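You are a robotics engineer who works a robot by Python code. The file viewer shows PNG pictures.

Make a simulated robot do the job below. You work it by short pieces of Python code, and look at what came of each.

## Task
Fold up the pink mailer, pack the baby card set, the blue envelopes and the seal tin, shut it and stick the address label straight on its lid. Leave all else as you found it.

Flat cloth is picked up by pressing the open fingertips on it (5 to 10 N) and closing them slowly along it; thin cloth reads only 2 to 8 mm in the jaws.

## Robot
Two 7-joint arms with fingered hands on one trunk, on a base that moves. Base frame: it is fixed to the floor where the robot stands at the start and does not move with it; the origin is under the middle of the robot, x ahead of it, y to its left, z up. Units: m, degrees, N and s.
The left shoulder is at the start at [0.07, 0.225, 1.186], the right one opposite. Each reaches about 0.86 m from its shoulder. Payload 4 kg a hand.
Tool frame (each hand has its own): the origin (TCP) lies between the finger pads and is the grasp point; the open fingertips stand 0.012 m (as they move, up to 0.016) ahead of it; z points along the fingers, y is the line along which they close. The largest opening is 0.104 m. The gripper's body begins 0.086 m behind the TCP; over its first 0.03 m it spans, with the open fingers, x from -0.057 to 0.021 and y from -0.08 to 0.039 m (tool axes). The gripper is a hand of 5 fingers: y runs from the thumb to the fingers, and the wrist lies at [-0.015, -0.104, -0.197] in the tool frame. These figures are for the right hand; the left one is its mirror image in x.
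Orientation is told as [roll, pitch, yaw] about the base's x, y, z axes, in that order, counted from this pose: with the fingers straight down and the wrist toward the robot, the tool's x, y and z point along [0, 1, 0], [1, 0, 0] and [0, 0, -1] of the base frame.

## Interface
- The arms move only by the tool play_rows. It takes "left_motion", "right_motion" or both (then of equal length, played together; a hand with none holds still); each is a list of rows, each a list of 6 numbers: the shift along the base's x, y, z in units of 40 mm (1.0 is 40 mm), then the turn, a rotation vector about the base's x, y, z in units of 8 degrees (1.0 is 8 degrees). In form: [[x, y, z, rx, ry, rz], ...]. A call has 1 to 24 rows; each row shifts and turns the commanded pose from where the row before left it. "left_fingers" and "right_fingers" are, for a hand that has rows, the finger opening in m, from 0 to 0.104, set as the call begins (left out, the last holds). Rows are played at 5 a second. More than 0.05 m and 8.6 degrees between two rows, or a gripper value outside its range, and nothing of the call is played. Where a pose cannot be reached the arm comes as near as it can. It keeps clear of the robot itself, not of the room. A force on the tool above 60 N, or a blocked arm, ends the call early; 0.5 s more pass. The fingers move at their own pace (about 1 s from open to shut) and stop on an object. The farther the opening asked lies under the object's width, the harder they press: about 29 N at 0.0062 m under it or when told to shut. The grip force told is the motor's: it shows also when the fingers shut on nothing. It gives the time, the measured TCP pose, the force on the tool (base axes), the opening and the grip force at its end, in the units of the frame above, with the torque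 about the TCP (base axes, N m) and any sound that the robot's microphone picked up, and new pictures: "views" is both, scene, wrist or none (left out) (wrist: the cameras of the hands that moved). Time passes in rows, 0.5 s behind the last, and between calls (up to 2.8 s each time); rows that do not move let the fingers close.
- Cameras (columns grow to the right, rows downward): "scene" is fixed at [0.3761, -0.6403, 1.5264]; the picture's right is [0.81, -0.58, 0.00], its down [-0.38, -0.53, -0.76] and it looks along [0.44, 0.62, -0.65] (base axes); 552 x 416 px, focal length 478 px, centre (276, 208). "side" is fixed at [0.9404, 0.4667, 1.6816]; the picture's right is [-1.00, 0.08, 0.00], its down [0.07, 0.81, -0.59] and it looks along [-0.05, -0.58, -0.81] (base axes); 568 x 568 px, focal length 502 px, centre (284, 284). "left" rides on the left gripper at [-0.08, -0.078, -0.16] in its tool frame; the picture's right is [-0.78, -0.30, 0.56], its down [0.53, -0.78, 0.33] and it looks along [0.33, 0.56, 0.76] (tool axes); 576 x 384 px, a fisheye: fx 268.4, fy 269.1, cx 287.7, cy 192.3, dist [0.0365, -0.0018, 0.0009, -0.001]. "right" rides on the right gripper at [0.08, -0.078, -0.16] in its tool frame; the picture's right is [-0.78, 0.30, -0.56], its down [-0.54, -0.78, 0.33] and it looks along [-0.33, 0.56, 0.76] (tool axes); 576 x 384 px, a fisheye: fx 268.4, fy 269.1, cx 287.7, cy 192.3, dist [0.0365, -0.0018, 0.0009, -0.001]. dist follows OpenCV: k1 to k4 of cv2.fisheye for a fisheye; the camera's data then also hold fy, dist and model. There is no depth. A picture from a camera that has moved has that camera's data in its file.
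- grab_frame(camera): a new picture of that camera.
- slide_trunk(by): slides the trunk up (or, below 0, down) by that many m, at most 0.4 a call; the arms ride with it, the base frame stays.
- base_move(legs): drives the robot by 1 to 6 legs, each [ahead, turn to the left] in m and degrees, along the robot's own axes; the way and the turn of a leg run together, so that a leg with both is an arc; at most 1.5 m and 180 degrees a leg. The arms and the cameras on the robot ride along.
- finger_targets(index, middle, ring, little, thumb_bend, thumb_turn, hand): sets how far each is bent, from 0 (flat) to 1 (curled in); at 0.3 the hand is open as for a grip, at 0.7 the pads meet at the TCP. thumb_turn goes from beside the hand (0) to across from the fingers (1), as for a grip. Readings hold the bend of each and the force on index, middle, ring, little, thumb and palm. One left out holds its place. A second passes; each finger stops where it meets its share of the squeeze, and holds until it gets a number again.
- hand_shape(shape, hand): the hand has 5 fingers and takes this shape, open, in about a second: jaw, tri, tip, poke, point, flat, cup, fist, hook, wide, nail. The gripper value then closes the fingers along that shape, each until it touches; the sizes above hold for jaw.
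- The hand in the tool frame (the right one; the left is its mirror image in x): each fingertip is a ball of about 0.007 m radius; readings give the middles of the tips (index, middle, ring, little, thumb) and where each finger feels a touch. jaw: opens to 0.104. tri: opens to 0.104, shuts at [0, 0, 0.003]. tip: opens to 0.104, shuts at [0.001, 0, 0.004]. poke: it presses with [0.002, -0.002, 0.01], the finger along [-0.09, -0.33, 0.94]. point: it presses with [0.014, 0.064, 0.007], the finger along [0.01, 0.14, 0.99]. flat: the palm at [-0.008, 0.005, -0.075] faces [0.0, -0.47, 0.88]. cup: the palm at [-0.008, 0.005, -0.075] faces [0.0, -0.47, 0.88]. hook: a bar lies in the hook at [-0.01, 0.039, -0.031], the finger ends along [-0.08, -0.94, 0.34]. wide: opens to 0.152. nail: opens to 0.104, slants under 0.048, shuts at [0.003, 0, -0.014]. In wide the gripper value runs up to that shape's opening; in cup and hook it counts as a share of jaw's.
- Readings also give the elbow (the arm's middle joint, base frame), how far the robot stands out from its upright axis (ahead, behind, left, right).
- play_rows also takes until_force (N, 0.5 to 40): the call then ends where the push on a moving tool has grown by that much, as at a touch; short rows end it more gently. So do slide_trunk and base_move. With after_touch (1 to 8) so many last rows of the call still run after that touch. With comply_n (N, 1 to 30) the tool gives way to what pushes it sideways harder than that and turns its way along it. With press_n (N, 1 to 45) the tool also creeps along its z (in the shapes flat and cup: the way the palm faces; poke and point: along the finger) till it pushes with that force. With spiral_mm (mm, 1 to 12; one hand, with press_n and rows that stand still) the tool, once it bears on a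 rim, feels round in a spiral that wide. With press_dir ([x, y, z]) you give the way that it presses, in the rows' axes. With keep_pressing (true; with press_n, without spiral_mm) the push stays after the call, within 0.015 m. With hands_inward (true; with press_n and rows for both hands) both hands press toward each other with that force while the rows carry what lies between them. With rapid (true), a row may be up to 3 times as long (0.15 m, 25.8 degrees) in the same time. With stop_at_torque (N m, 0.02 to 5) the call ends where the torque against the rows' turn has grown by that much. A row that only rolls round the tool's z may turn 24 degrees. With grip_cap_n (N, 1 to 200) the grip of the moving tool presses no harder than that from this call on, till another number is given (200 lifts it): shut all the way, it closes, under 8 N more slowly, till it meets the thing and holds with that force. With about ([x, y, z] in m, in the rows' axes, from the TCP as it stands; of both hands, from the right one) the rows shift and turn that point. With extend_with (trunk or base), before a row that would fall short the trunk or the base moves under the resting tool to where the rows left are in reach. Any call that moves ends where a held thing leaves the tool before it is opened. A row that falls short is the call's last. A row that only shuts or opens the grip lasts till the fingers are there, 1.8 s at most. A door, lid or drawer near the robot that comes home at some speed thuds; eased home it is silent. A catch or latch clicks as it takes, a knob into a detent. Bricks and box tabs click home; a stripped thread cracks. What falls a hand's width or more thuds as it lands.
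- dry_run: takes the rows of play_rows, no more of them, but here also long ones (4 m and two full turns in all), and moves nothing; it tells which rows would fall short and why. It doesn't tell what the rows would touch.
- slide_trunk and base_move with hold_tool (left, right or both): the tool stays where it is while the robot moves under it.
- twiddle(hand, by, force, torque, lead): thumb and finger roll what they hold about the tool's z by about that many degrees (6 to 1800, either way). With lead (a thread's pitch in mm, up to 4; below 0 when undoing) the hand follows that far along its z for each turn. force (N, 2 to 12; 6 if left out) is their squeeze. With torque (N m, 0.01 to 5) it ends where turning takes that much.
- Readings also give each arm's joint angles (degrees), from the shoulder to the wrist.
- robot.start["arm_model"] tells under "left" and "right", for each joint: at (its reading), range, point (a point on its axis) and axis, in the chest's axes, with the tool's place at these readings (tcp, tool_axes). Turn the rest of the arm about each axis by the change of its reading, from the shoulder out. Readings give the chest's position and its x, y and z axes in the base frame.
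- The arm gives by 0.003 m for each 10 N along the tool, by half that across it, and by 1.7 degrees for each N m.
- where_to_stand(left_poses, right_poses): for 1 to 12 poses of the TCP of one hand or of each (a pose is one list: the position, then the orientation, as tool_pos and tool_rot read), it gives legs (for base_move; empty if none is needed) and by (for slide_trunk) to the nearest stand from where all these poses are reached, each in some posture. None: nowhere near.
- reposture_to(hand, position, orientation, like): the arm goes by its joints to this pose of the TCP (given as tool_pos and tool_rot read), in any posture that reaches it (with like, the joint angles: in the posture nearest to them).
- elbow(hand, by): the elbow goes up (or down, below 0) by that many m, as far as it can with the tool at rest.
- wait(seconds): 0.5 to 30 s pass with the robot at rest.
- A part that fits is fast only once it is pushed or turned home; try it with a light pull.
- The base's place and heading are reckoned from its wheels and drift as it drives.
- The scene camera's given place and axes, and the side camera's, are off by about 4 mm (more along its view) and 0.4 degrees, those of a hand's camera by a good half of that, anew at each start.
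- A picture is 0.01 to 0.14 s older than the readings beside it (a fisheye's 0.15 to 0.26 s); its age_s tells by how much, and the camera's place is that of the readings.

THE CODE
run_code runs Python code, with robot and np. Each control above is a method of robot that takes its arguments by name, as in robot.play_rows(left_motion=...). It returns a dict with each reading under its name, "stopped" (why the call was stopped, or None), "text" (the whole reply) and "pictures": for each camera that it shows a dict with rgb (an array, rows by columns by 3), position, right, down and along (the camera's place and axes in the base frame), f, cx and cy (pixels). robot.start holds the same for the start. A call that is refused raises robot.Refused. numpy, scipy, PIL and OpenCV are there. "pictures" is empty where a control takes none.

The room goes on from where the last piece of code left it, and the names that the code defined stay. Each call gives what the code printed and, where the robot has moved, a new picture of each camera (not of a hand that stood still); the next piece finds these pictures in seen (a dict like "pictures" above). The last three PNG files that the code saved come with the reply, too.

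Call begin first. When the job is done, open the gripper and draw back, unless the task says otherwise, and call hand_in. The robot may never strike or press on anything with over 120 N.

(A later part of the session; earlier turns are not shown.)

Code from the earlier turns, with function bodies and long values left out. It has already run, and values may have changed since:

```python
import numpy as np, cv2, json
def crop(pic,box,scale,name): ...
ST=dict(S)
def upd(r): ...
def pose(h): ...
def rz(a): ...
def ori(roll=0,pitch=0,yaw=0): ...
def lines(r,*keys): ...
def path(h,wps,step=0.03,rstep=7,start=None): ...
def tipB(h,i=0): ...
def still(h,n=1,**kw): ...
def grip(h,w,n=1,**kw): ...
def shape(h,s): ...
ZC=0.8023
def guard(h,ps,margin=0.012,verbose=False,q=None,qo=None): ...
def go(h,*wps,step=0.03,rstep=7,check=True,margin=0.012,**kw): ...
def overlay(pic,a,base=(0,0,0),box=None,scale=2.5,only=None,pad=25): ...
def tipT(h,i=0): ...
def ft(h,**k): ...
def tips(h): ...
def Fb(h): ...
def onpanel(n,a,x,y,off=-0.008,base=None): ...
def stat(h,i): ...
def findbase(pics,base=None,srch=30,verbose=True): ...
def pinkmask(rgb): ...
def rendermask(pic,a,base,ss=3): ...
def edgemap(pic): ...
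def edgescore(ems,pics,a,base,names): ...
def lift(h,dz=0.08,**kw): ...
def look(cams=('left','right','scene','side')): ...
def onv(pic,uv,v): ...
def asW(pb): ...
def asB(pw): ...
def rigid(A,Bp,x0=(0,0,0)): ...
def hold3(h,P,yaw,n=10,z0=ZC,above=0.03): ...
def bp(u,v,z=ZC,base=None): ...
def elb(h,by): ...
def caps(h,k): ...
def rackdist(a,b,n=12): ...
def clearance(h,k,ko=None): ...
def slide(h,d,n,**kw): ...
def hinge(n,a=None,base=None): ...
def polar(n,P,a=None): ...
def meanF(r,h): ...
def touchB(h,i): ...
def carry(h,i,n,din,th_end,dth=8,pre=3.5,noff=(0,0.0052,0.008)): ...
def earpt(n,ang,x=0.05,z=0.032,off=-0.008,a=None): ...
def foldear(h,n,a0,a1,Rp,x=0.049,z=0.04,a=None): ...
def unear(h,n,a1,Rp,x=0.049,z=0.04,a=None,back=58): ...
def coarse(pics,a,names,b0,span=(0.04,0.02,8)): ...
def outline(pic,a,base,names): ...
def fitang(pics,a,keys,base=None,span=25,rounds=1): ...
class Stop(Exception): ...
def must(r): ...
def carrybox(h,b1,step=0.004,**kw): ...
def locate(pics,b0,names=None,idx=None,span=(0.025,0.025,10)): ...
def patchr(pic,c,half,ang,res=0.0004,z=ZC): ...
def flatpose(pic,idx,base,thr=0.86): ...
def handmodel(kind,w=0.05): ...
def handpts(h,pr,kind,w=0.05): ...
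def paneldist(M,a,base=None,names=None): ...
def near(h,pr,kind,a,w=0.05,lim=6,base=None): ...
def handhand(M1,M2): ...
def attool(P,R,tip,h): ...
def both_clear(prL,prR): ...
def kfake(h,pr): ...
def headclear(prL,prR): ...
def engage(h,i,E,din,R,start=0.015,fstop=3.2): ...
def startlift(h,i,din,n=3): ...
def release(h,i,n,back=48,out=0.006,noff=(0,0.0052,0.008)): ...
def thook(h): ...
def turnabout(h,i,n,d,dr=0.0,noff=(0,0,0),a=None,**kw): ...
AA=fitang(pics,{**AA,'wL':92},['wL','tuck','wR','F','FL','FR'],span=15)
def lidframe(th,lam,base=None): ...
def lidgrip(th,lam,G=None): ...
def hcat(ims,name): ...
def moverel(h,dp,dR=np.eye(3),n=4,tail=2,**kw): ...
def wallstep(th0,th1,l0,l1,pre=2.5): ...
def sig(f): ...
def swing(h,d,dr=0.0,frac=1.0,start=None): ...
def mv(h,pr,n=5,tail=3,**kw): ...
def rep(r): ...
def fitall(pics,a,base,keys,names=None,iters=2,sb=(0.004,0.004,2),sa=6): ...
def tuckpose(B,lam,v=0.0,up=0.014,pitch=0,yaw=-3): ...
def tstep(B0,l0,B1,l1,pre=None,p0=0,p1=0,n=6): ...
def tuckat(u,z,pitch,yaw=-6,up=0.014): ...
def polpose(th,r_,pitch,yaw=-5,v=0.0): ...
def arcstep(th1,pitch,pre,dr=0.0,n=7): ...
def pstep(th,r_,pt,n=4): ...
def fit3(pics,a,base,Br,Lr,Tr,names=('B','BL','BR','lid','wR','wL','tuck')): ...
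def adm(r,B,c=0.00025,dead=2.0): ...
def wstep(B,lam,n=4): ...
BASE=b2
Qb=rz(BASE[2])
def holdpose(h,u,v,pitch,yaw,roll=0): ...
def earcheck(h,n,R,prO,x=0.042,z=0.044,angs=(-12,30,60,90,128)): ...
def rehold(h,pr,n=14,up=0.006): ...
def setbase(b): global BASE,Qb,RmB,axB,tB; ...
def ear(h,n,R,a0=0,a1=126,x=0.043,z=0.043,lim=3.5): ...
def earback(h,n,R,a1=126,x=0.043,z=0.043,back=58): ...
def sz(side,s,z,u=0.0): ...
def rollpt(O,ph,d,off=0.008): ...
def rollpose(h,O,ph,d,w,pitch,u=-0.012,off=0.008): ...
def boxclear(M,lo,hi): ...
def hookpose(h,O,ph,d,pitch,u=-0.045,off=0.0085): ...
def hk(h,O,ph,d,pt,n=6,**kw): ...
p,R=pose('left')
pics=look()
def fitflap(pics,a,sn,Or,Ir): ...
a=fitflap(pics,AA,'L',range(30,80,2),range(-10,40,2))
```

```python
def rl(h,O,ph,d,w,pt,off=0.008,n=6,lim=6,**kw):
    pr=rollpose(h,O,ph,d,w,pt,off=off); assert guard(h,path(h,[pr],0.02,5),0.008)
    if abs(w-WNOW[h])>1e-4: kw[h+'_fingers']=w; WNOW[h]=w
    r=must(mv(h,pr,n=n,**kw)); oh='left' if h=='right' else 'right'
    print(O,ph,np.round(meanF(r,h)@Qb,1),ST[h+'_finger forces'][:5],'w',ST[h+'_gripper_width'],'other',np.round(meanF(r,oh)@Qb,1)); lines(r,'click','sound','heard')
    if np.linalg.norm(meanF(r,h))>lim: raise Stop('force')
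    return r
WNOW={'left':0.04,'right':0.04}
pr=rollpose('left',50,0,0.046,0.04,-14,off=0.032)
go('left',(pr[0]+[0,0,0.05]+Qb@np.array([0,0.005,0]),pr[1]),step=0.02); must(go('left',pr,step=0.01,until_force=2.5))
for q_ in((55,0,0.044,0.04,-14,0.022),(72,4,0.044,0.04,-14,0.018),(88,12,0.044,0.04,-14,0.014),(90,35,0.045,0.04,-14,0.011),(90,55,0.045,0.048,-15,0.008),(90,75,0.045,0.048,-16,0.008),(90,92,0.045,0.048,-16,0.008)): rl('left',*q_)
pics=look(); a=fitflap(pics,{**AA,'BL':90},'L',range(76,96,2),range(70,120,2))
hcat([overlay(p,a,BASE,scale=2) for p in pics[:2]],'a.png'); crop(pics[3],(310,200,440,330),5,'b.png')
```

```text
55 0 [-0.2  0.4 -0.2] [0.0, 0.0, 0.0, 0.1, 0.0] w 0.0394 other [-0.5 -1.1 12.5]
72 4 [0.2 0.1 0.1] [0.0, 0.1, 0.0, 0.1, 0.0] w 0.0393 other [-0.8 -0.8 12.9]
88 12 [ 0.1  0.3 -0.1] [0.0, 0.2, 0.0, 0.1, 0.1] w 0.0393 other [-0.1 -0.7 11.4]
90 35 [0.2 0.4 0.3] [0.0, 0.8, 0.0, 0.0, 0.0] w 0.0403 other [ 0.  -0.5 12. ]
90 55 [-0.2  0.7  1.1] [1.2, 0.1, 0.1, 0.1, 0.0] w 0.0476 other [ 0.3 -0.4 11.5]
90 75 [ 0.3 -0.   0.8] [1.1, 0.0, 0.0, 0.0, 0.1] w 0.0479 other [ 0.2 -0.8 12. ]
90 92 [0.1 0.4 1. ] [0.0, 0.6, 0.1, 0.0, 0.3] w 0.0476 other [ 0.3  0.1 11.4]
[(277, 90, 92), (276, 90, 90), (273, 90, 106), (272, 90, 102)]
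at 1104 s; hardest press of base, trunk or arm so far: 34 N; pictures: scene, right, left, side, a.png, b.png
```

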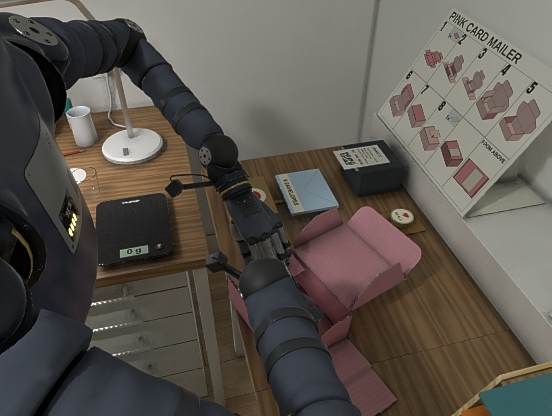

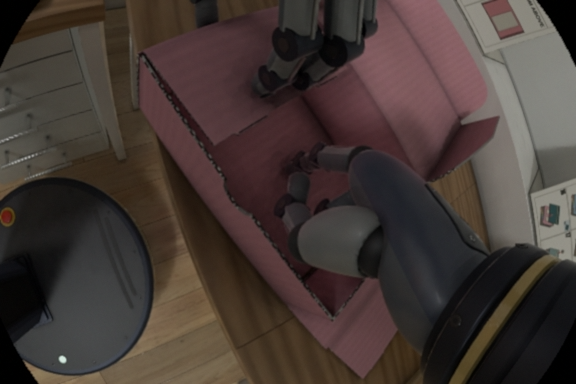

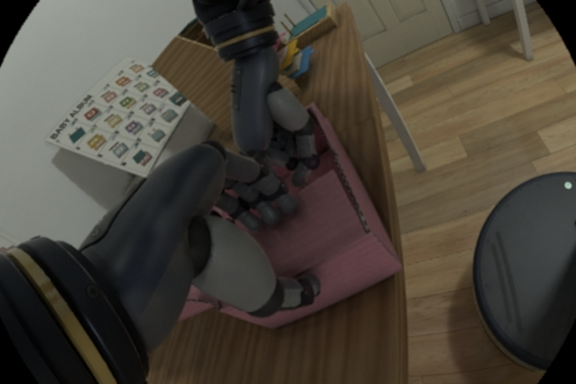

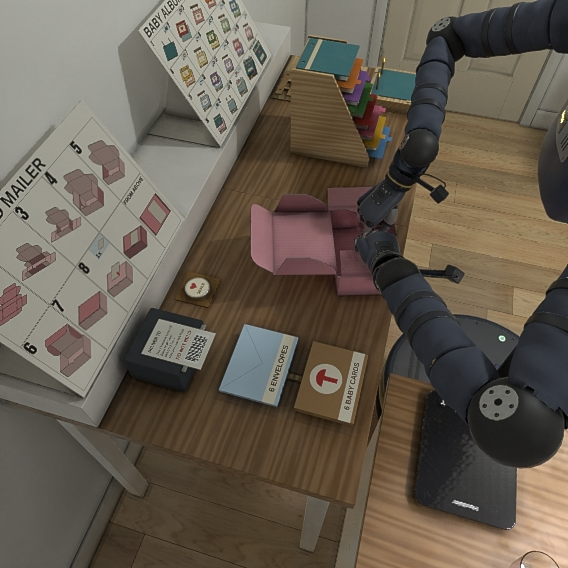

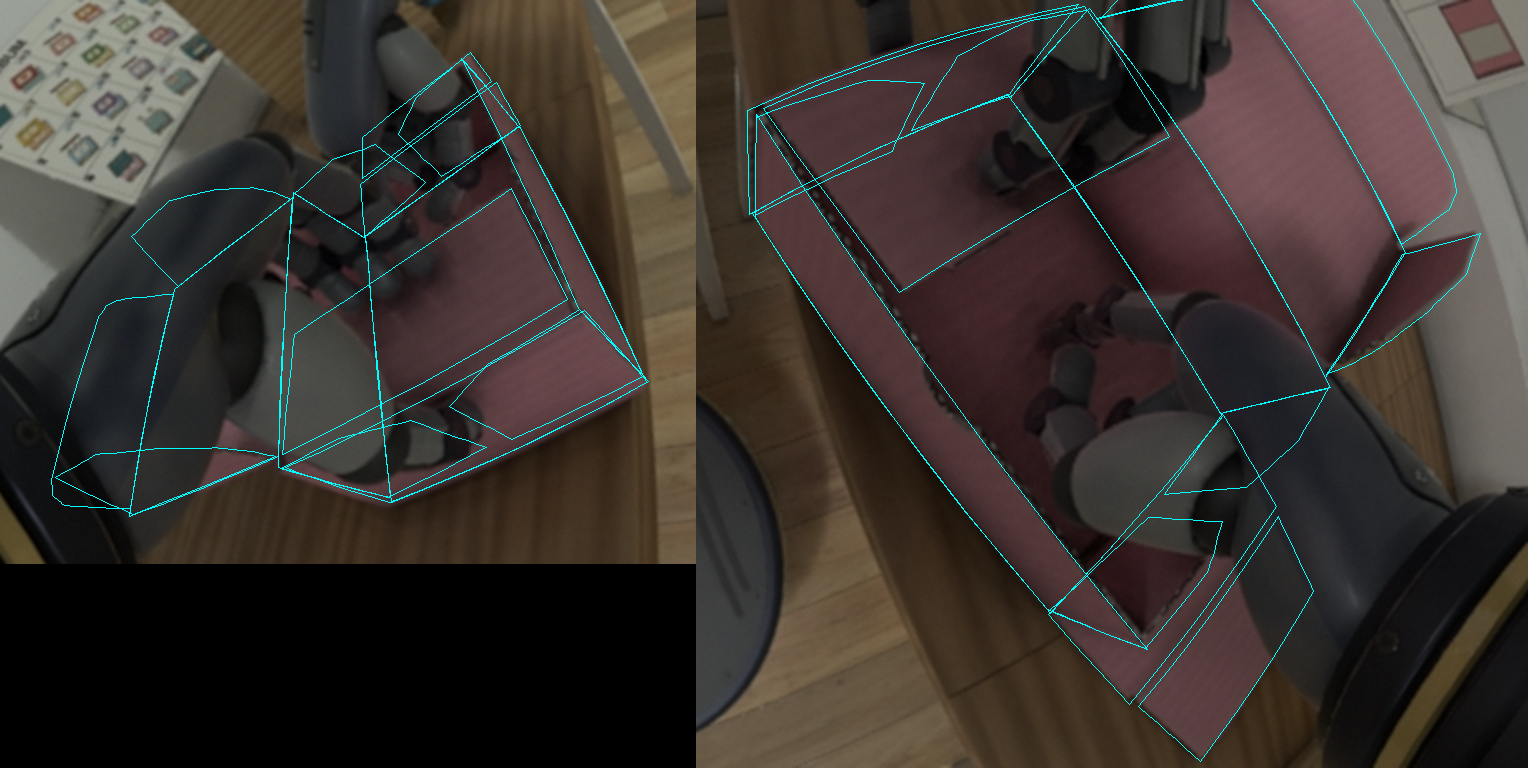

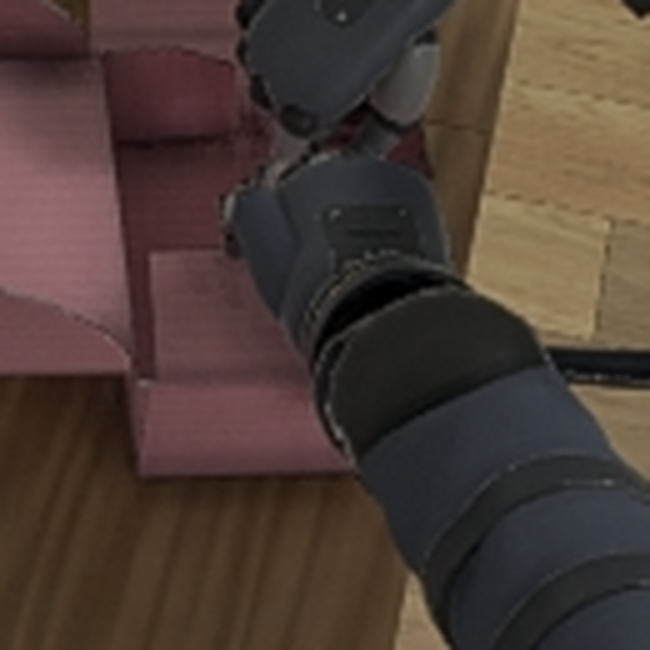

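```python
def rl2(h,ph,d,pt,slack=0.001,lim=7,n=4):
    s,z=rollpt(90,ph,d); w=(s+0.008+slack)/np.cos(np.radians(pt))-0.014; w=float(min(w,WNOW[h]))
    if WNOW[h]-w<0.003: w=WNOW[h]
    pr=rollpose(h,90,ph,d,w,pt); assert guard(h,path(h,[pr],0.02,5),0.008); oh='left' if h=='right' else 'right'
    r=must(mv(h,pr,n=n,tail=1)); lines(r,'click','sound','heard')
    r=must(grip(h,w,3)) if w!=WNOW[h] else still(h,3); WNOW[h]=w; lines(r,'click','sound','heard')
    print(ph,np.round(meanF(r,h)@Qb,1),ST[h+'_finger forces'][:5],'w %.4f'%w,ST[h+'_gripper_width'],'other',np.round(meanF(r,oh)@Qb,1))
    if np.linalg.norm(meanF(r,h))>lim or max(ST[h+'_finger forces'])>lim: raise Stop('force')
for ph,pt in((104,-16),(116,-15),(128,-13),(140,-10),(151,-7),(161,-4)): rl2('left',ph,0.044,pt)
pics=look(); a=fitflap(pics,{**AA,'BL':90},'L',range(80,96,2),range(140,182,2))
hcat([overlay(p,a,BASE,scale=2) for p in pics[:2]],'a.png'); crop(pics[1],(130,0,400,180),5,'b.png')
```

```text
104 [ 0.  -0.   0.7] [0.0, 0.7, 0.0, 0.0, 0.0] w 0.0480 0.0489 other [ 0.1 -0.6 11.7]
116 [0.  0.4 0.3] [0.1, 0.6, 0.0, 0.0, 0.1] w 0.0447 0.0447 other [ 0.3 -0.4 11.8]
128 [-0.4  1.1  0.4] [0.8, 0.1, 0.2, 0.0, 3.4] w 0.0409 0.0357 other [ 0.4 -0.  11.3]
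140 [-0.1  3.   1.2] [0.0, 0.1, 0.9, 0.0, 2.4] w 0.0353 0.0355 other [ 0.1 -0.9 12.3]
151 [-0.5  4.9  0.7] [0.5, 0.0, 0.2, 0.1, 2.7] w 0.0290 0.0232 other [-0.2 -2.8 12.7]
STOPPED: stopped in row 5 (left hand): the held thing left the tool; the commanded pose is now the measured one
Traceback (most recent call last):
  File "code138", line 10, in <module>
    for ph,pt in((104,-16),(116,-15),(128,-13),(140,-10),(151,-7),(161,-4)): rl2('left',ph,0.044,pt)
                                                                             ~~~^^^^^^^^^^^^^^^^^^^^
  File "code138", line 6, in rl2
    r=must(mv(h,pr,n=n,tail=1)); lines(r,'click','sound','heard')
  File "code65", line 20, in must
    if r['stopped']: raise Stop(r['stopped'])
                     ^^^^^^^^^^^^^^^^^^^^^^^^
Stop: stopped in row 5 (left hand): the held thing left the tool; the commanded pose is now the measured one
at 1118 s; hardest press of base, trunk or arm so far: 34 N; pictures: scene, left, side
```

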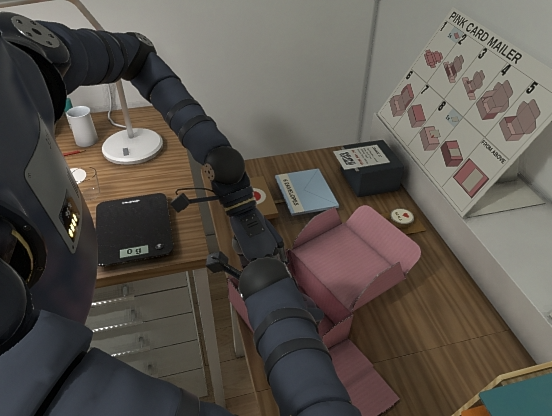

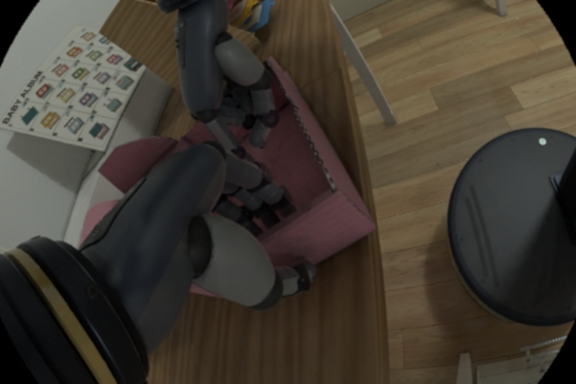

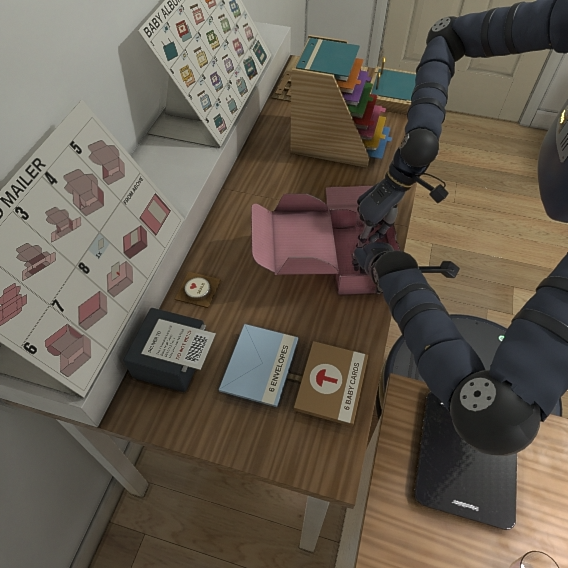

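```python
pics=look(); a=fitflap(pics,{**AA,'BL':90},'L',range(80,96,2),range(140,182,2))
def loc(P): return np.round(Qb.T@(np.array(P)-np.array([*BASE[:2],ZC-0.001])),4)
print(ST['left_gripper_width'],ST['left_finger forces'],Fb('left')@Qb,loc(tipB('left',0)),loc(tipB('left',1)),loc(tipB('left',4)))
hcat([overlay(p,a,BASE,scale=2) for p in pics[:2]],'a.png'); crop(pics[1],(130,0,400,180),5,'b.png')
```

```text
[(260, 92, 144), (257, 92, 150), (256, 92, 146), (255, 92, 142)]
0.0299 [0.5, 0.2, 0.0, 0.0, 0.0, 0.0] [ 1.26967572 -0.6228351   0.8       ] [-0.0176  0.062   0.0273] [0.0001 0.0626 0.0279] [-0.012   0.1069  0.0254]
at 1119 s; hardest press of base, trunk or arm so far: 34 N; pictures: scene, side, a.png, b.png
```

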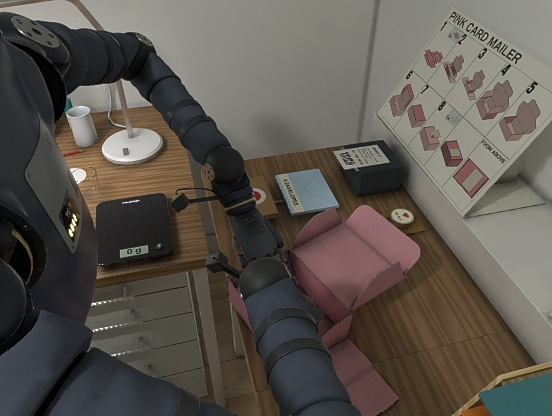

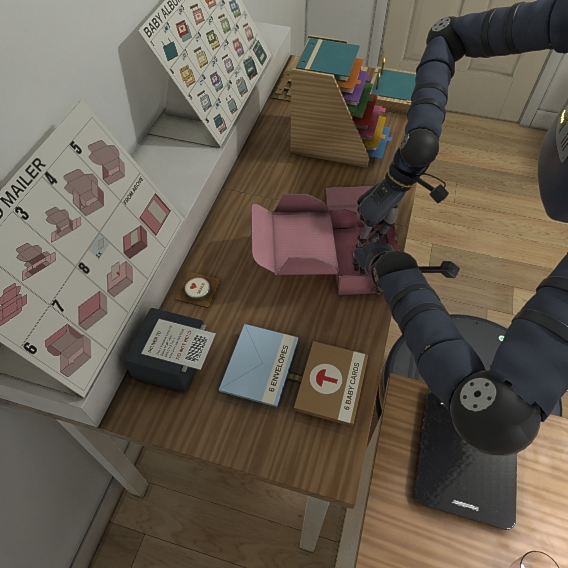

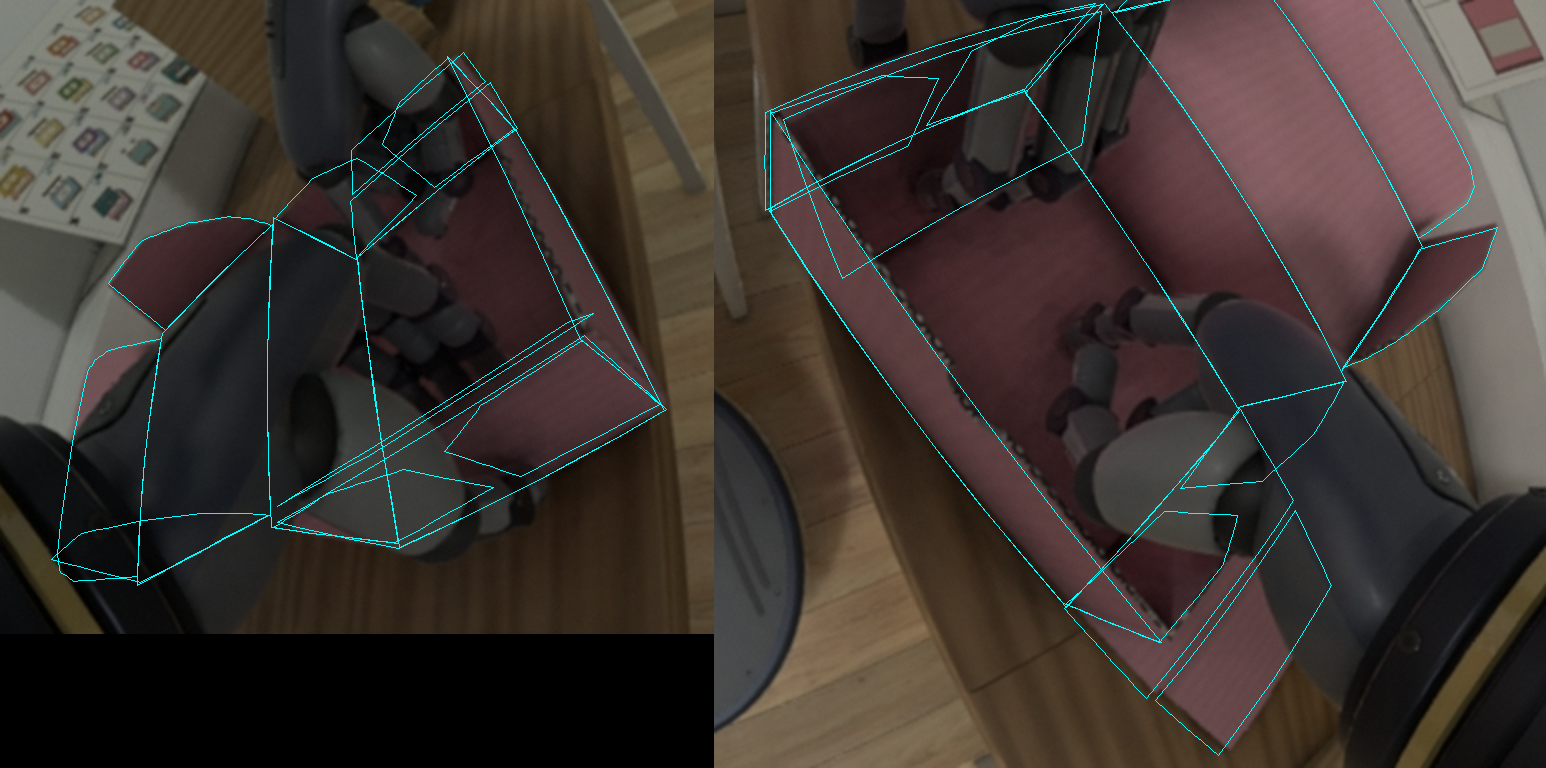

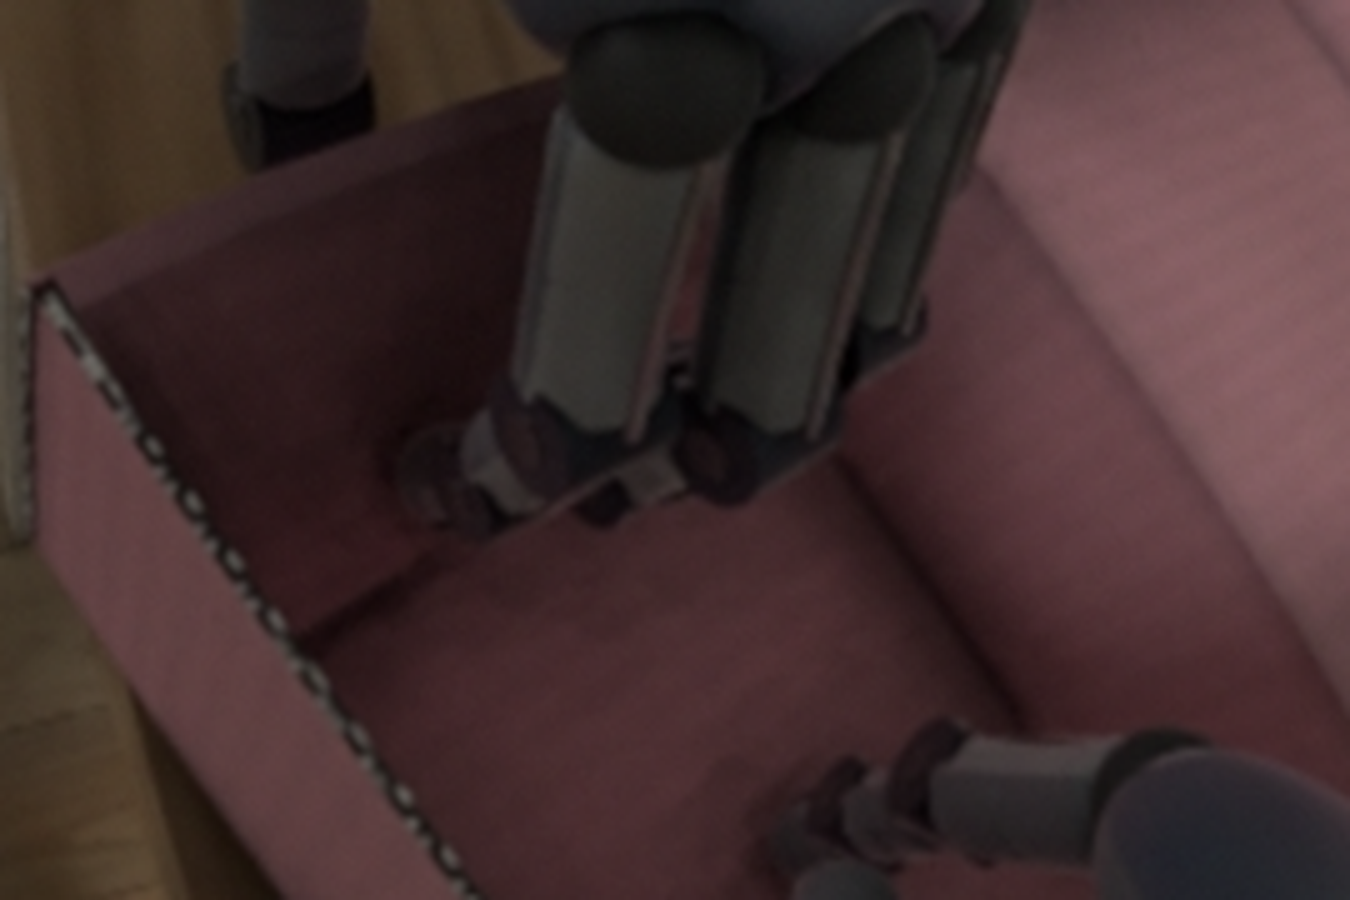

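```python
def snd(r):
    for l in r['text'].split('\n'):
        if any(k in l.lower() for k in('click','sound','heard','microph','crack','thud')): print('>>',l[:200])
h='left'
for vv,zz,w,pt in((0.0865,0.028,0.023,-3),(0.0887,0.0265,0.017,-1),(0.0905,0.0255,0.011,1)):
    R=rz(BASE[2]-90)@ori(0,pt,0); r=mv(h,(bp(-0.012,vv,ZC-0.001+zz),R),n=2,tail=1); snd(r)
    r=grip(h,w,4,grip_cap_n=12); snd(r); print(w,ST[h+'_gripper_width'],ST[h+'_finger forces'][:5],np.round(meanF(r,h)@Qb,1),loc(tipB(h,1)),loc(tipB(h,4)))
r=grip(h,0.0,8,grip_cap_n=12); snd(r); print(ST[h+'_gripper_width'],ST[h+'_finger forces'][:5],np.round(meanF(r,h)@Qb,1),loc(tipB(h,1)),loc(tipB(h,4)))
pics=look(); crop(pics[1],(130,0,400,180),5,'b.png')
```

```text
0.023 0.0229 [0.1, 0.1, 0.7, 0.0, 0.9] [0.1 1.4 0.2] [-0.0027  0.0715  0.0273] [-0.0132  0.1045  0.0254]
0.017 0.0171 [0.1, 0.1, 0.5, 0.0, 1.8] [-1.   1.1  0.8] [0.0011 0.073  0.0223] [-0.0111  0.1033  0.0213]
0.011 0.0145 [4.8, 3.4, 2.4, 0.1, 8.6] [ 1.9 -2.3  0.9] [-0.0021  0.0753  0.0226] [-0.013   0.103   0.0231]
0.0148 [4.5, 3.0, 2.2, 0.0, 8.5] [ 1.8 -1.7  0.5] [-0.0026  0.0755  0.0223] [-0.013   0.1033  0.023 ]
at 1129 s; hardest press of base, trunk or arm so far: 34 N; pictures: scene, right, left, side, b.png
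```

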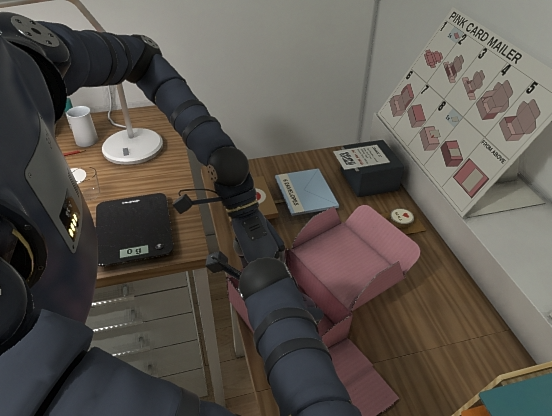

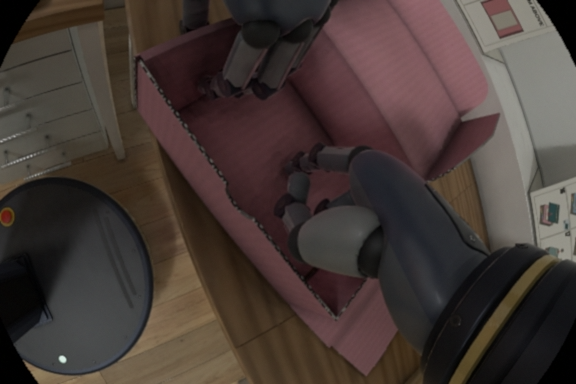

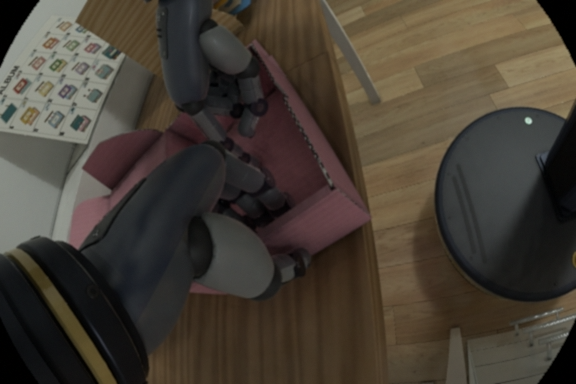

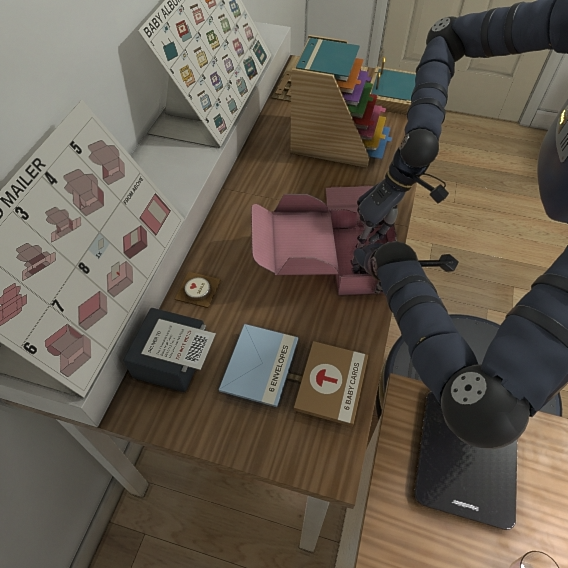

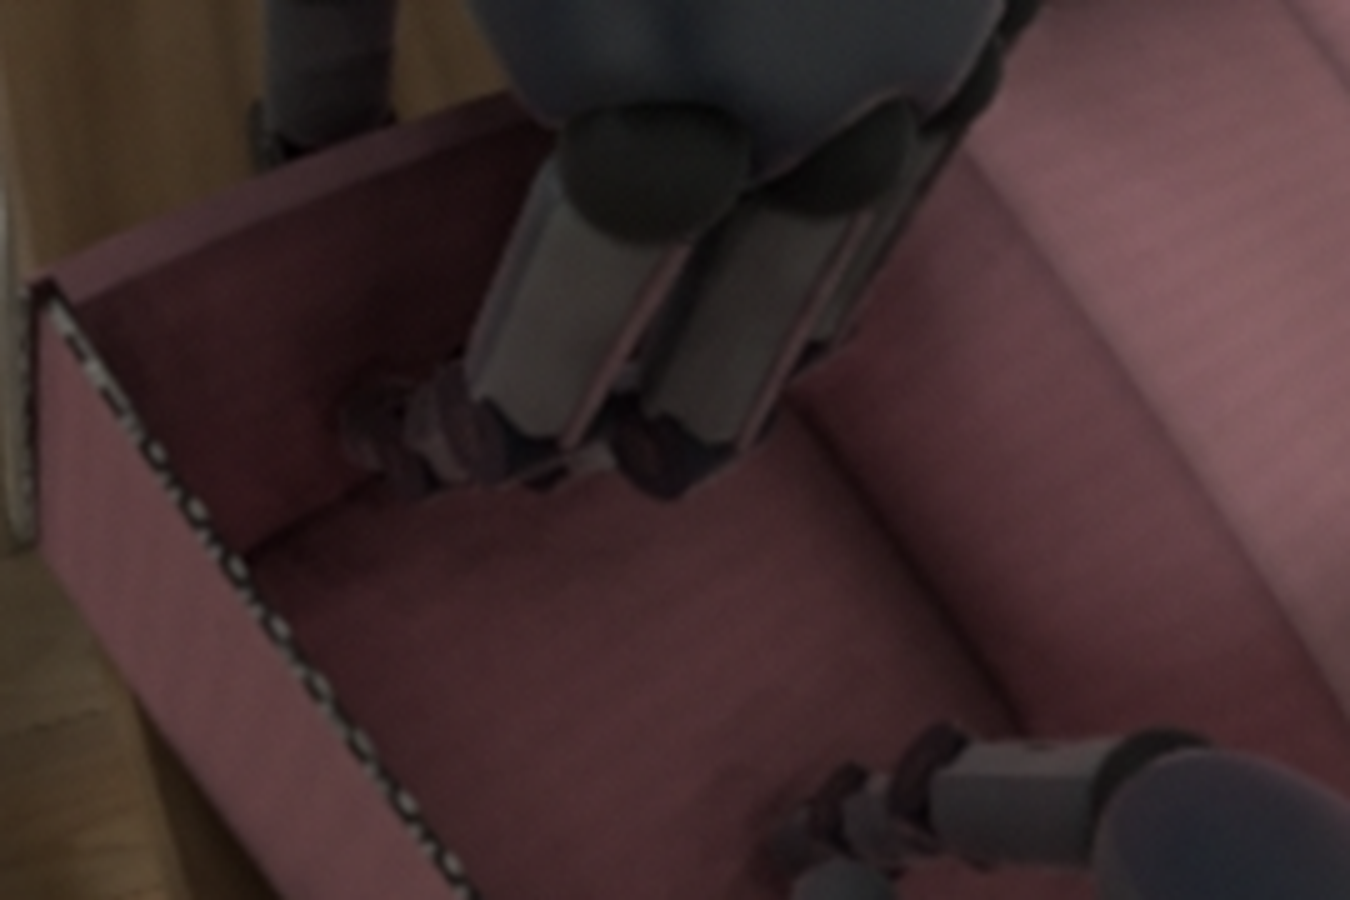

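```python
a,b2=fitall(pics,{**AA,'OL':90,'IL':170,'BL':90},BASE,['B','lid','F','OL'],iters=2,sa=5)
for cap in(16,21):
    r=grip(h,0.0,8,grip_cap_n=cap); snd(r); print(cap,ST[h+'_gripper_width'],ST[h+'_finger forces'][:5],np.round(meanF(r,h)@Qb,1),loc(tipB(h,1)),loc(tipB(h,4)))
    if ST[h+'_gripper_width']<0.009: break
print(r['text'][:900])
pics=look(); crop(pics[1],(130,0,400,180),5,'b.png')
```

```text
[-0.0332 -0.0033 19.    ] {'B': 84.0, 'lid': -80.0, 'F': 90.5, 'OL': 94.0}
16 0.0107 [5.3, 2.2, 2.8, 0.0, 12.7] [2.3 1.9 0. ] [-0.0017  0.0798  0.0221] [-0.0131  0.1009  0.024 ]
21 0.0074 [7.2, 3.5, 1.8, 0.0, 16.6] [1.7 3.9 0.2] [-0.0025  0.0823  0.0222] [-0.0142  0.0982  0.024 ]
clock: 1132.0
left_tool_pos: [0.6898, -0.1343, 0.827]
left_tool_rot: [0.1, 1.4, -93.9]
left_wrist_force: [1.1, 3.9, 0.0]
left_mean force: [1.94, 3.79, 0.17]
left_moment: [-0.02, 0.0, -0.08]
left_gripper_width: 0.0074
left_grip_force: 21.3
left_shape: jaw
left_bend: [0.7, 0.7, 0.7, 0.7, 0.68, 1.0]
left_finger forces: [7.2, 3.5, 1.8, 0.0, 16.6, 0.0]
left_fingertips: [[-0.0061, 0.0094, 0.0027], [0.0104, 0.0091, 0.0033], [0.0277, 0.009, 0.0006], [0.0422, 0.0091, -0.0123], [-0.0013, -0.0068, 0.0019]]
left_touch: [[-0.0063, 0.0038, 0.004], [0.0098, 0.0034, 0.0024], [0.0274, 0.0031, -0.0001], -, [-0.0014, -0.0025, 0.0008]]
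left_joint angles: [50.1, 57.7, -89.8, 120.1, 57.8, -37.5, -6.8]
left_elbow: [0.6927, 0.2567, 1.1289]
right_tool_pos: [0.6513, -0.2718, 0.8228]
right_tool_rot: [0.0, 13.1, 17.9]
right_wrist_force: [-0.9, -3.1, 12.8]
right_mean force: [-0.5, -2.43, 12.26]
right_still pressing
at 1133 s; hardest press of base, trunk or arm so far: 34 N; pictures: scene, right, left, side, b.png
```

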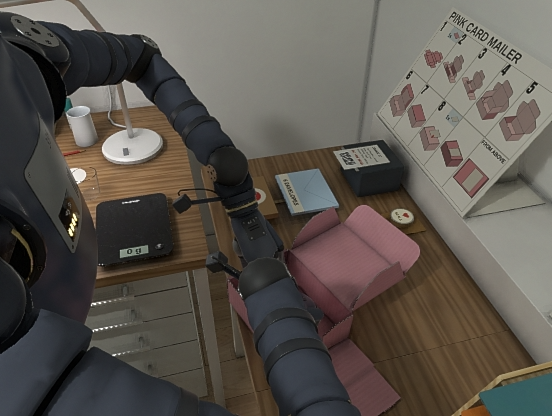

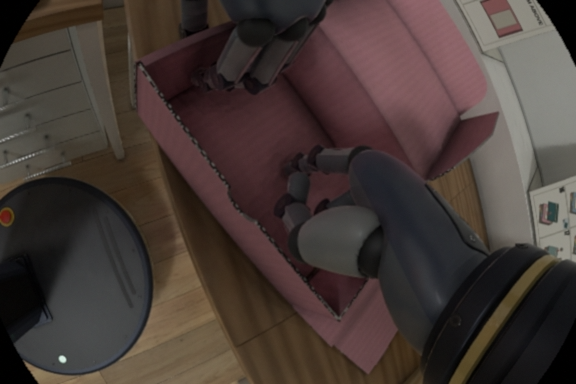

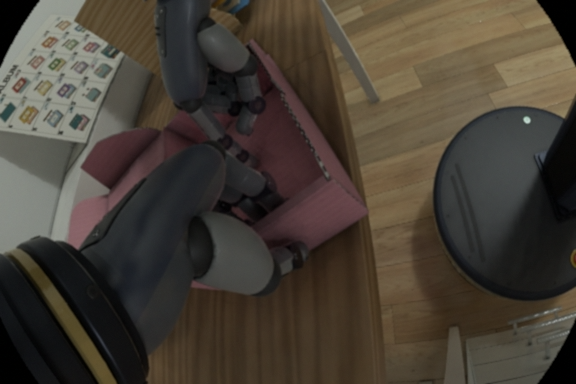

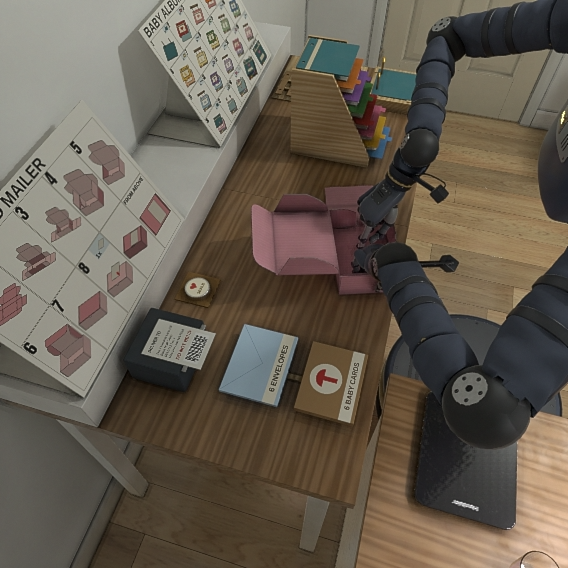

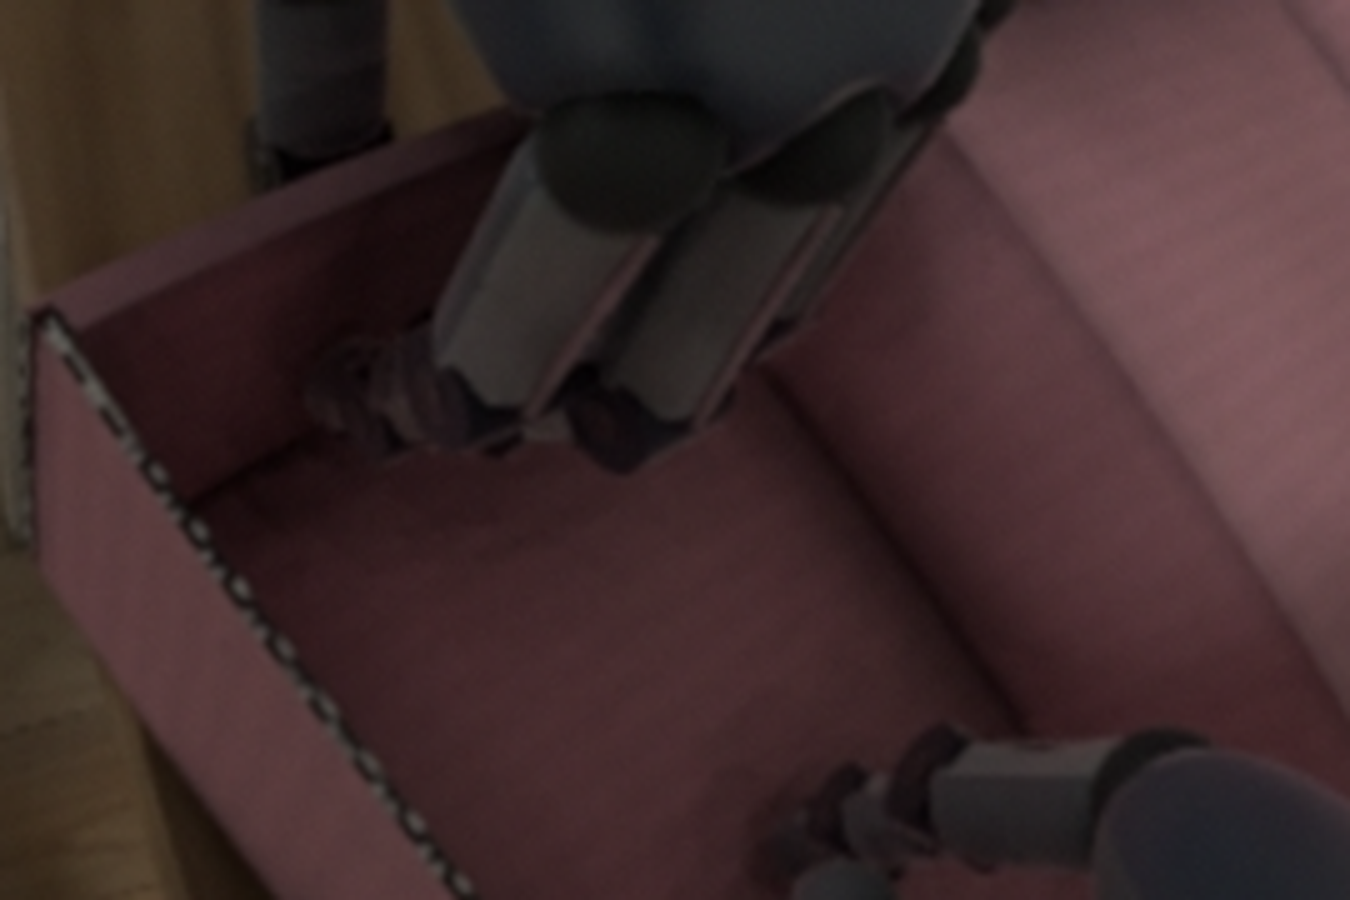

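```python
r=moverel(h,Qb@np.array([0.0005,0.0012,0]),n=1,tail=2); snd(r)
for cap in(25,200):
    r=grip(h,0.0,8,grip_cap_n=cap); snd(r); print(cap,ST[h+'_gripper_width'],ST[h+'_finger forces'][:5],np.round(meanF(r,h)@Qb,1),loc(tipB(h,1)),loc(tipB(h,4)))
print([k for k in r if k not in('pictures','text')][-14:])
pics=look(); crop(pics[1],(130,0,400,180),5,'b.png')
```

```text
25 0.0049 [10.3, 5.8, 2.2, 1.2, 21.7] [ 0.1  2.3 -0.1] [-0.0012  0.082   0.0231] [-0.0143  0.0986  0.0244]
200 0.0042 [10.8, 7.2, 2.4, 1.1, 24.2] [ 0.2  2.6 -0.2] [-0.003   0.0834  0.0226] [-0.0139  0.0983  0.0238]
['right_shape', 'right_bend', 'right_finger forces', 'right_fingertips', 'right_touch', 'right_joint angles', 'right_elbow', "left joints allow a turn about the tool's z of", 'trunk travel left (down, up)', 'robot x, y, heading', 'stands out', 'chest position', 'chest axes', 'hardest press of base, trunk or arm so far']
at 1138 s; hardest press of base, trunk or arm so far: 34 N; pictures: scene, right, side, b.png
```

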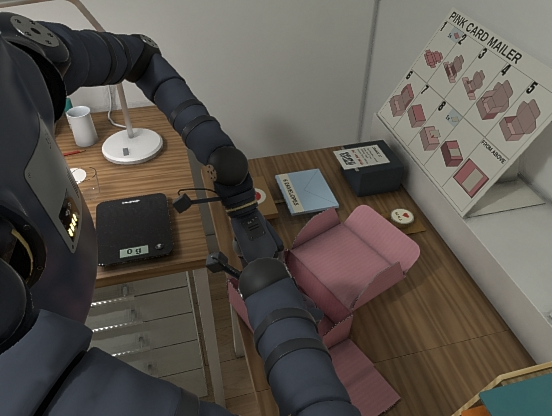

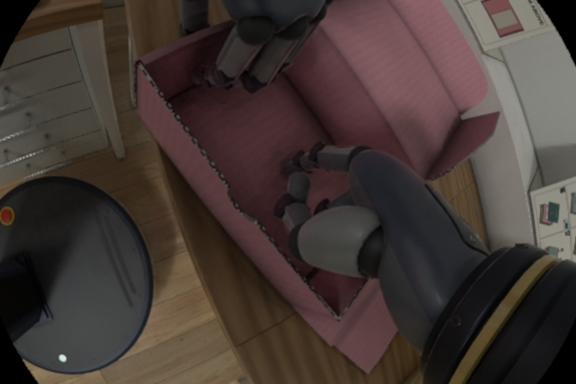

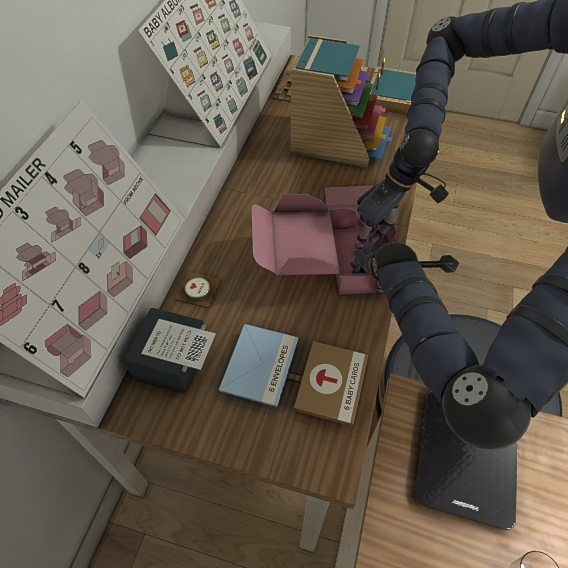

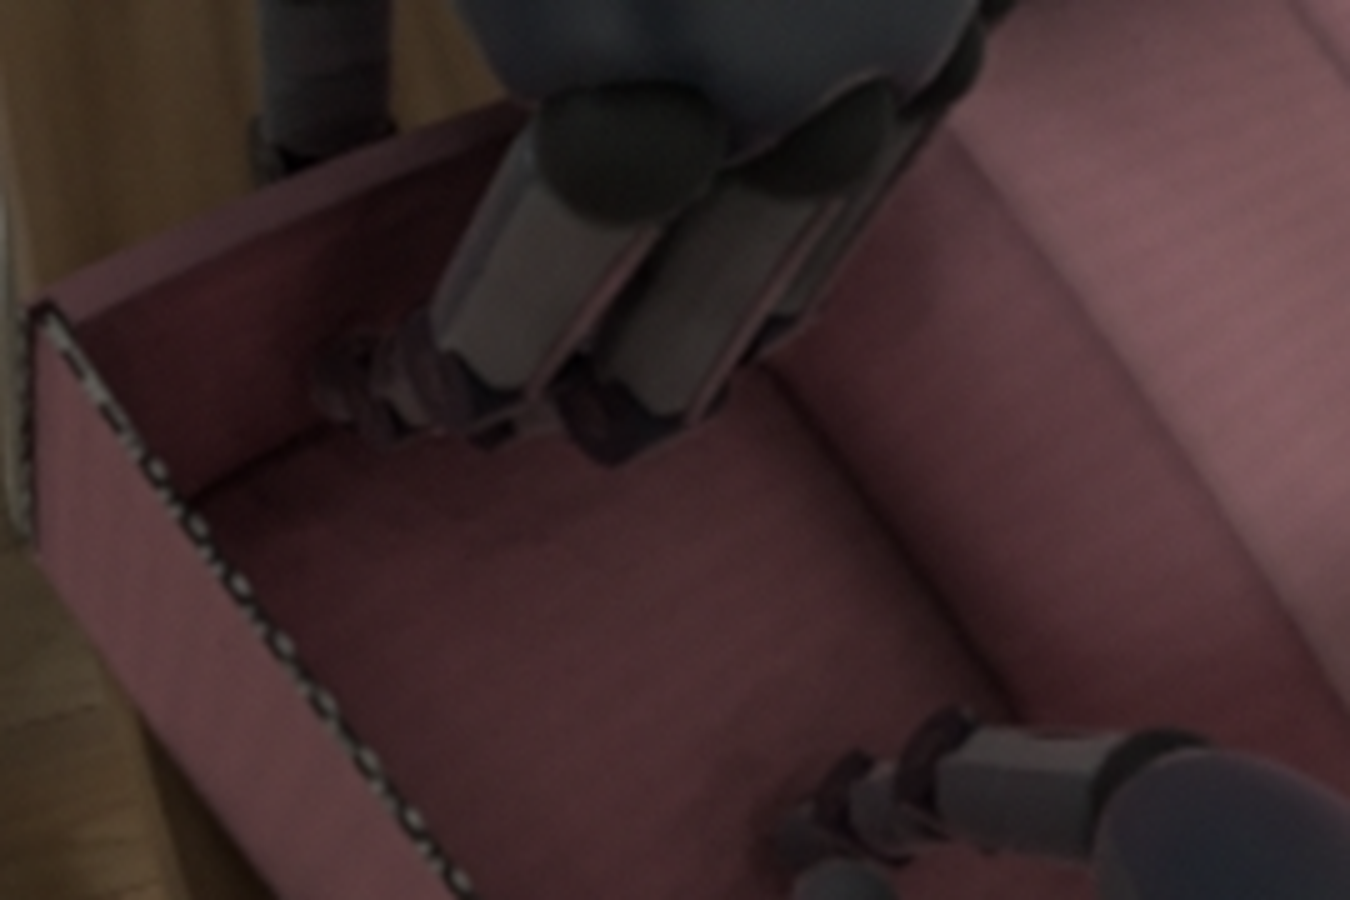

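```python
print([ (k,ST[k]) for k in list(ST.keys())[40:] if 'touch' not in k])
_upd=upd
def upd(r):
    for k,v in r.items():
        if k!='pictures': ST[k]=v
    for l in r.get('text','').split('\n'):
        if any(k in l.lower() for k in('click','sound','heard','microph','crack','thud','leant','noise')): print('>>',l[:200])
    return r
for w in(0.012,0.018):
    r=grip(h,w,5); print(w,ST[h+'_gripper_width'],ST[h+'_finger forces'][:5],np.round(meanF(r,h)@Qb,1),loc(tipB(h,1)),loc(tipB(h,4)))
pics=look(); crop(pics[1],(130,0,400,180),5,'b.png')
```

```text
[('left hand out of reach, approached as far as the arm can', 'row 14 (row 14: joint 3, 6 at its end (1 is at the shoulder); short by 0.012 m and 5.0 degrees)'), ("left joints allow a turn about the tool's z of", [180.0, -110.0]), ('stopped in row 21 (right hand)', "the force on the tool changed by as much as was asked; the commanded pose now lies on the row's line, as far along as the tool got"), ('stopped in row 8 (right hand)', "the force on the tool changed by as much as was asked; the commanded pose now lies on the row's line, as far along as the tool got"), ('stopped in row 11 (left hand)', "the force on the tool changed by as much as was asked; the commanded pose now lies on the row's line, as far along as the tool got"), ('taken', ''), ('left_still pressing with', 12), ('stopped in row 3 (right hand)', 'the held thing left the tool; the commanded pose is now the measured one'), ('right_still pressing with', 12), ('stopped in row 5 (left hand)', 'the held thing left the tool; the commanded pose is now the measured one')]
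>> heard: click, click, click, click
SOUND heard click, click, click, click
0.012 0.0108 [0.1, 0.1, 0.0, 0.0, 0.0] [-0.3  0.7  0. ] [-0.0016  0.0812  0.0228] [-0.0136  0.1044  0.0245]
0.018 0.0185 [0.0, 0.1, 0.0, 0.0, 0.1] [-0.  0.  0.] [-0.0025  0.0766  0.0211] [-0.013   0.1088  0.0241]
at 1142 s; hardest press of base, trunk or arm so far: 34 N; pictures: scene, right, left, side, b.png
```

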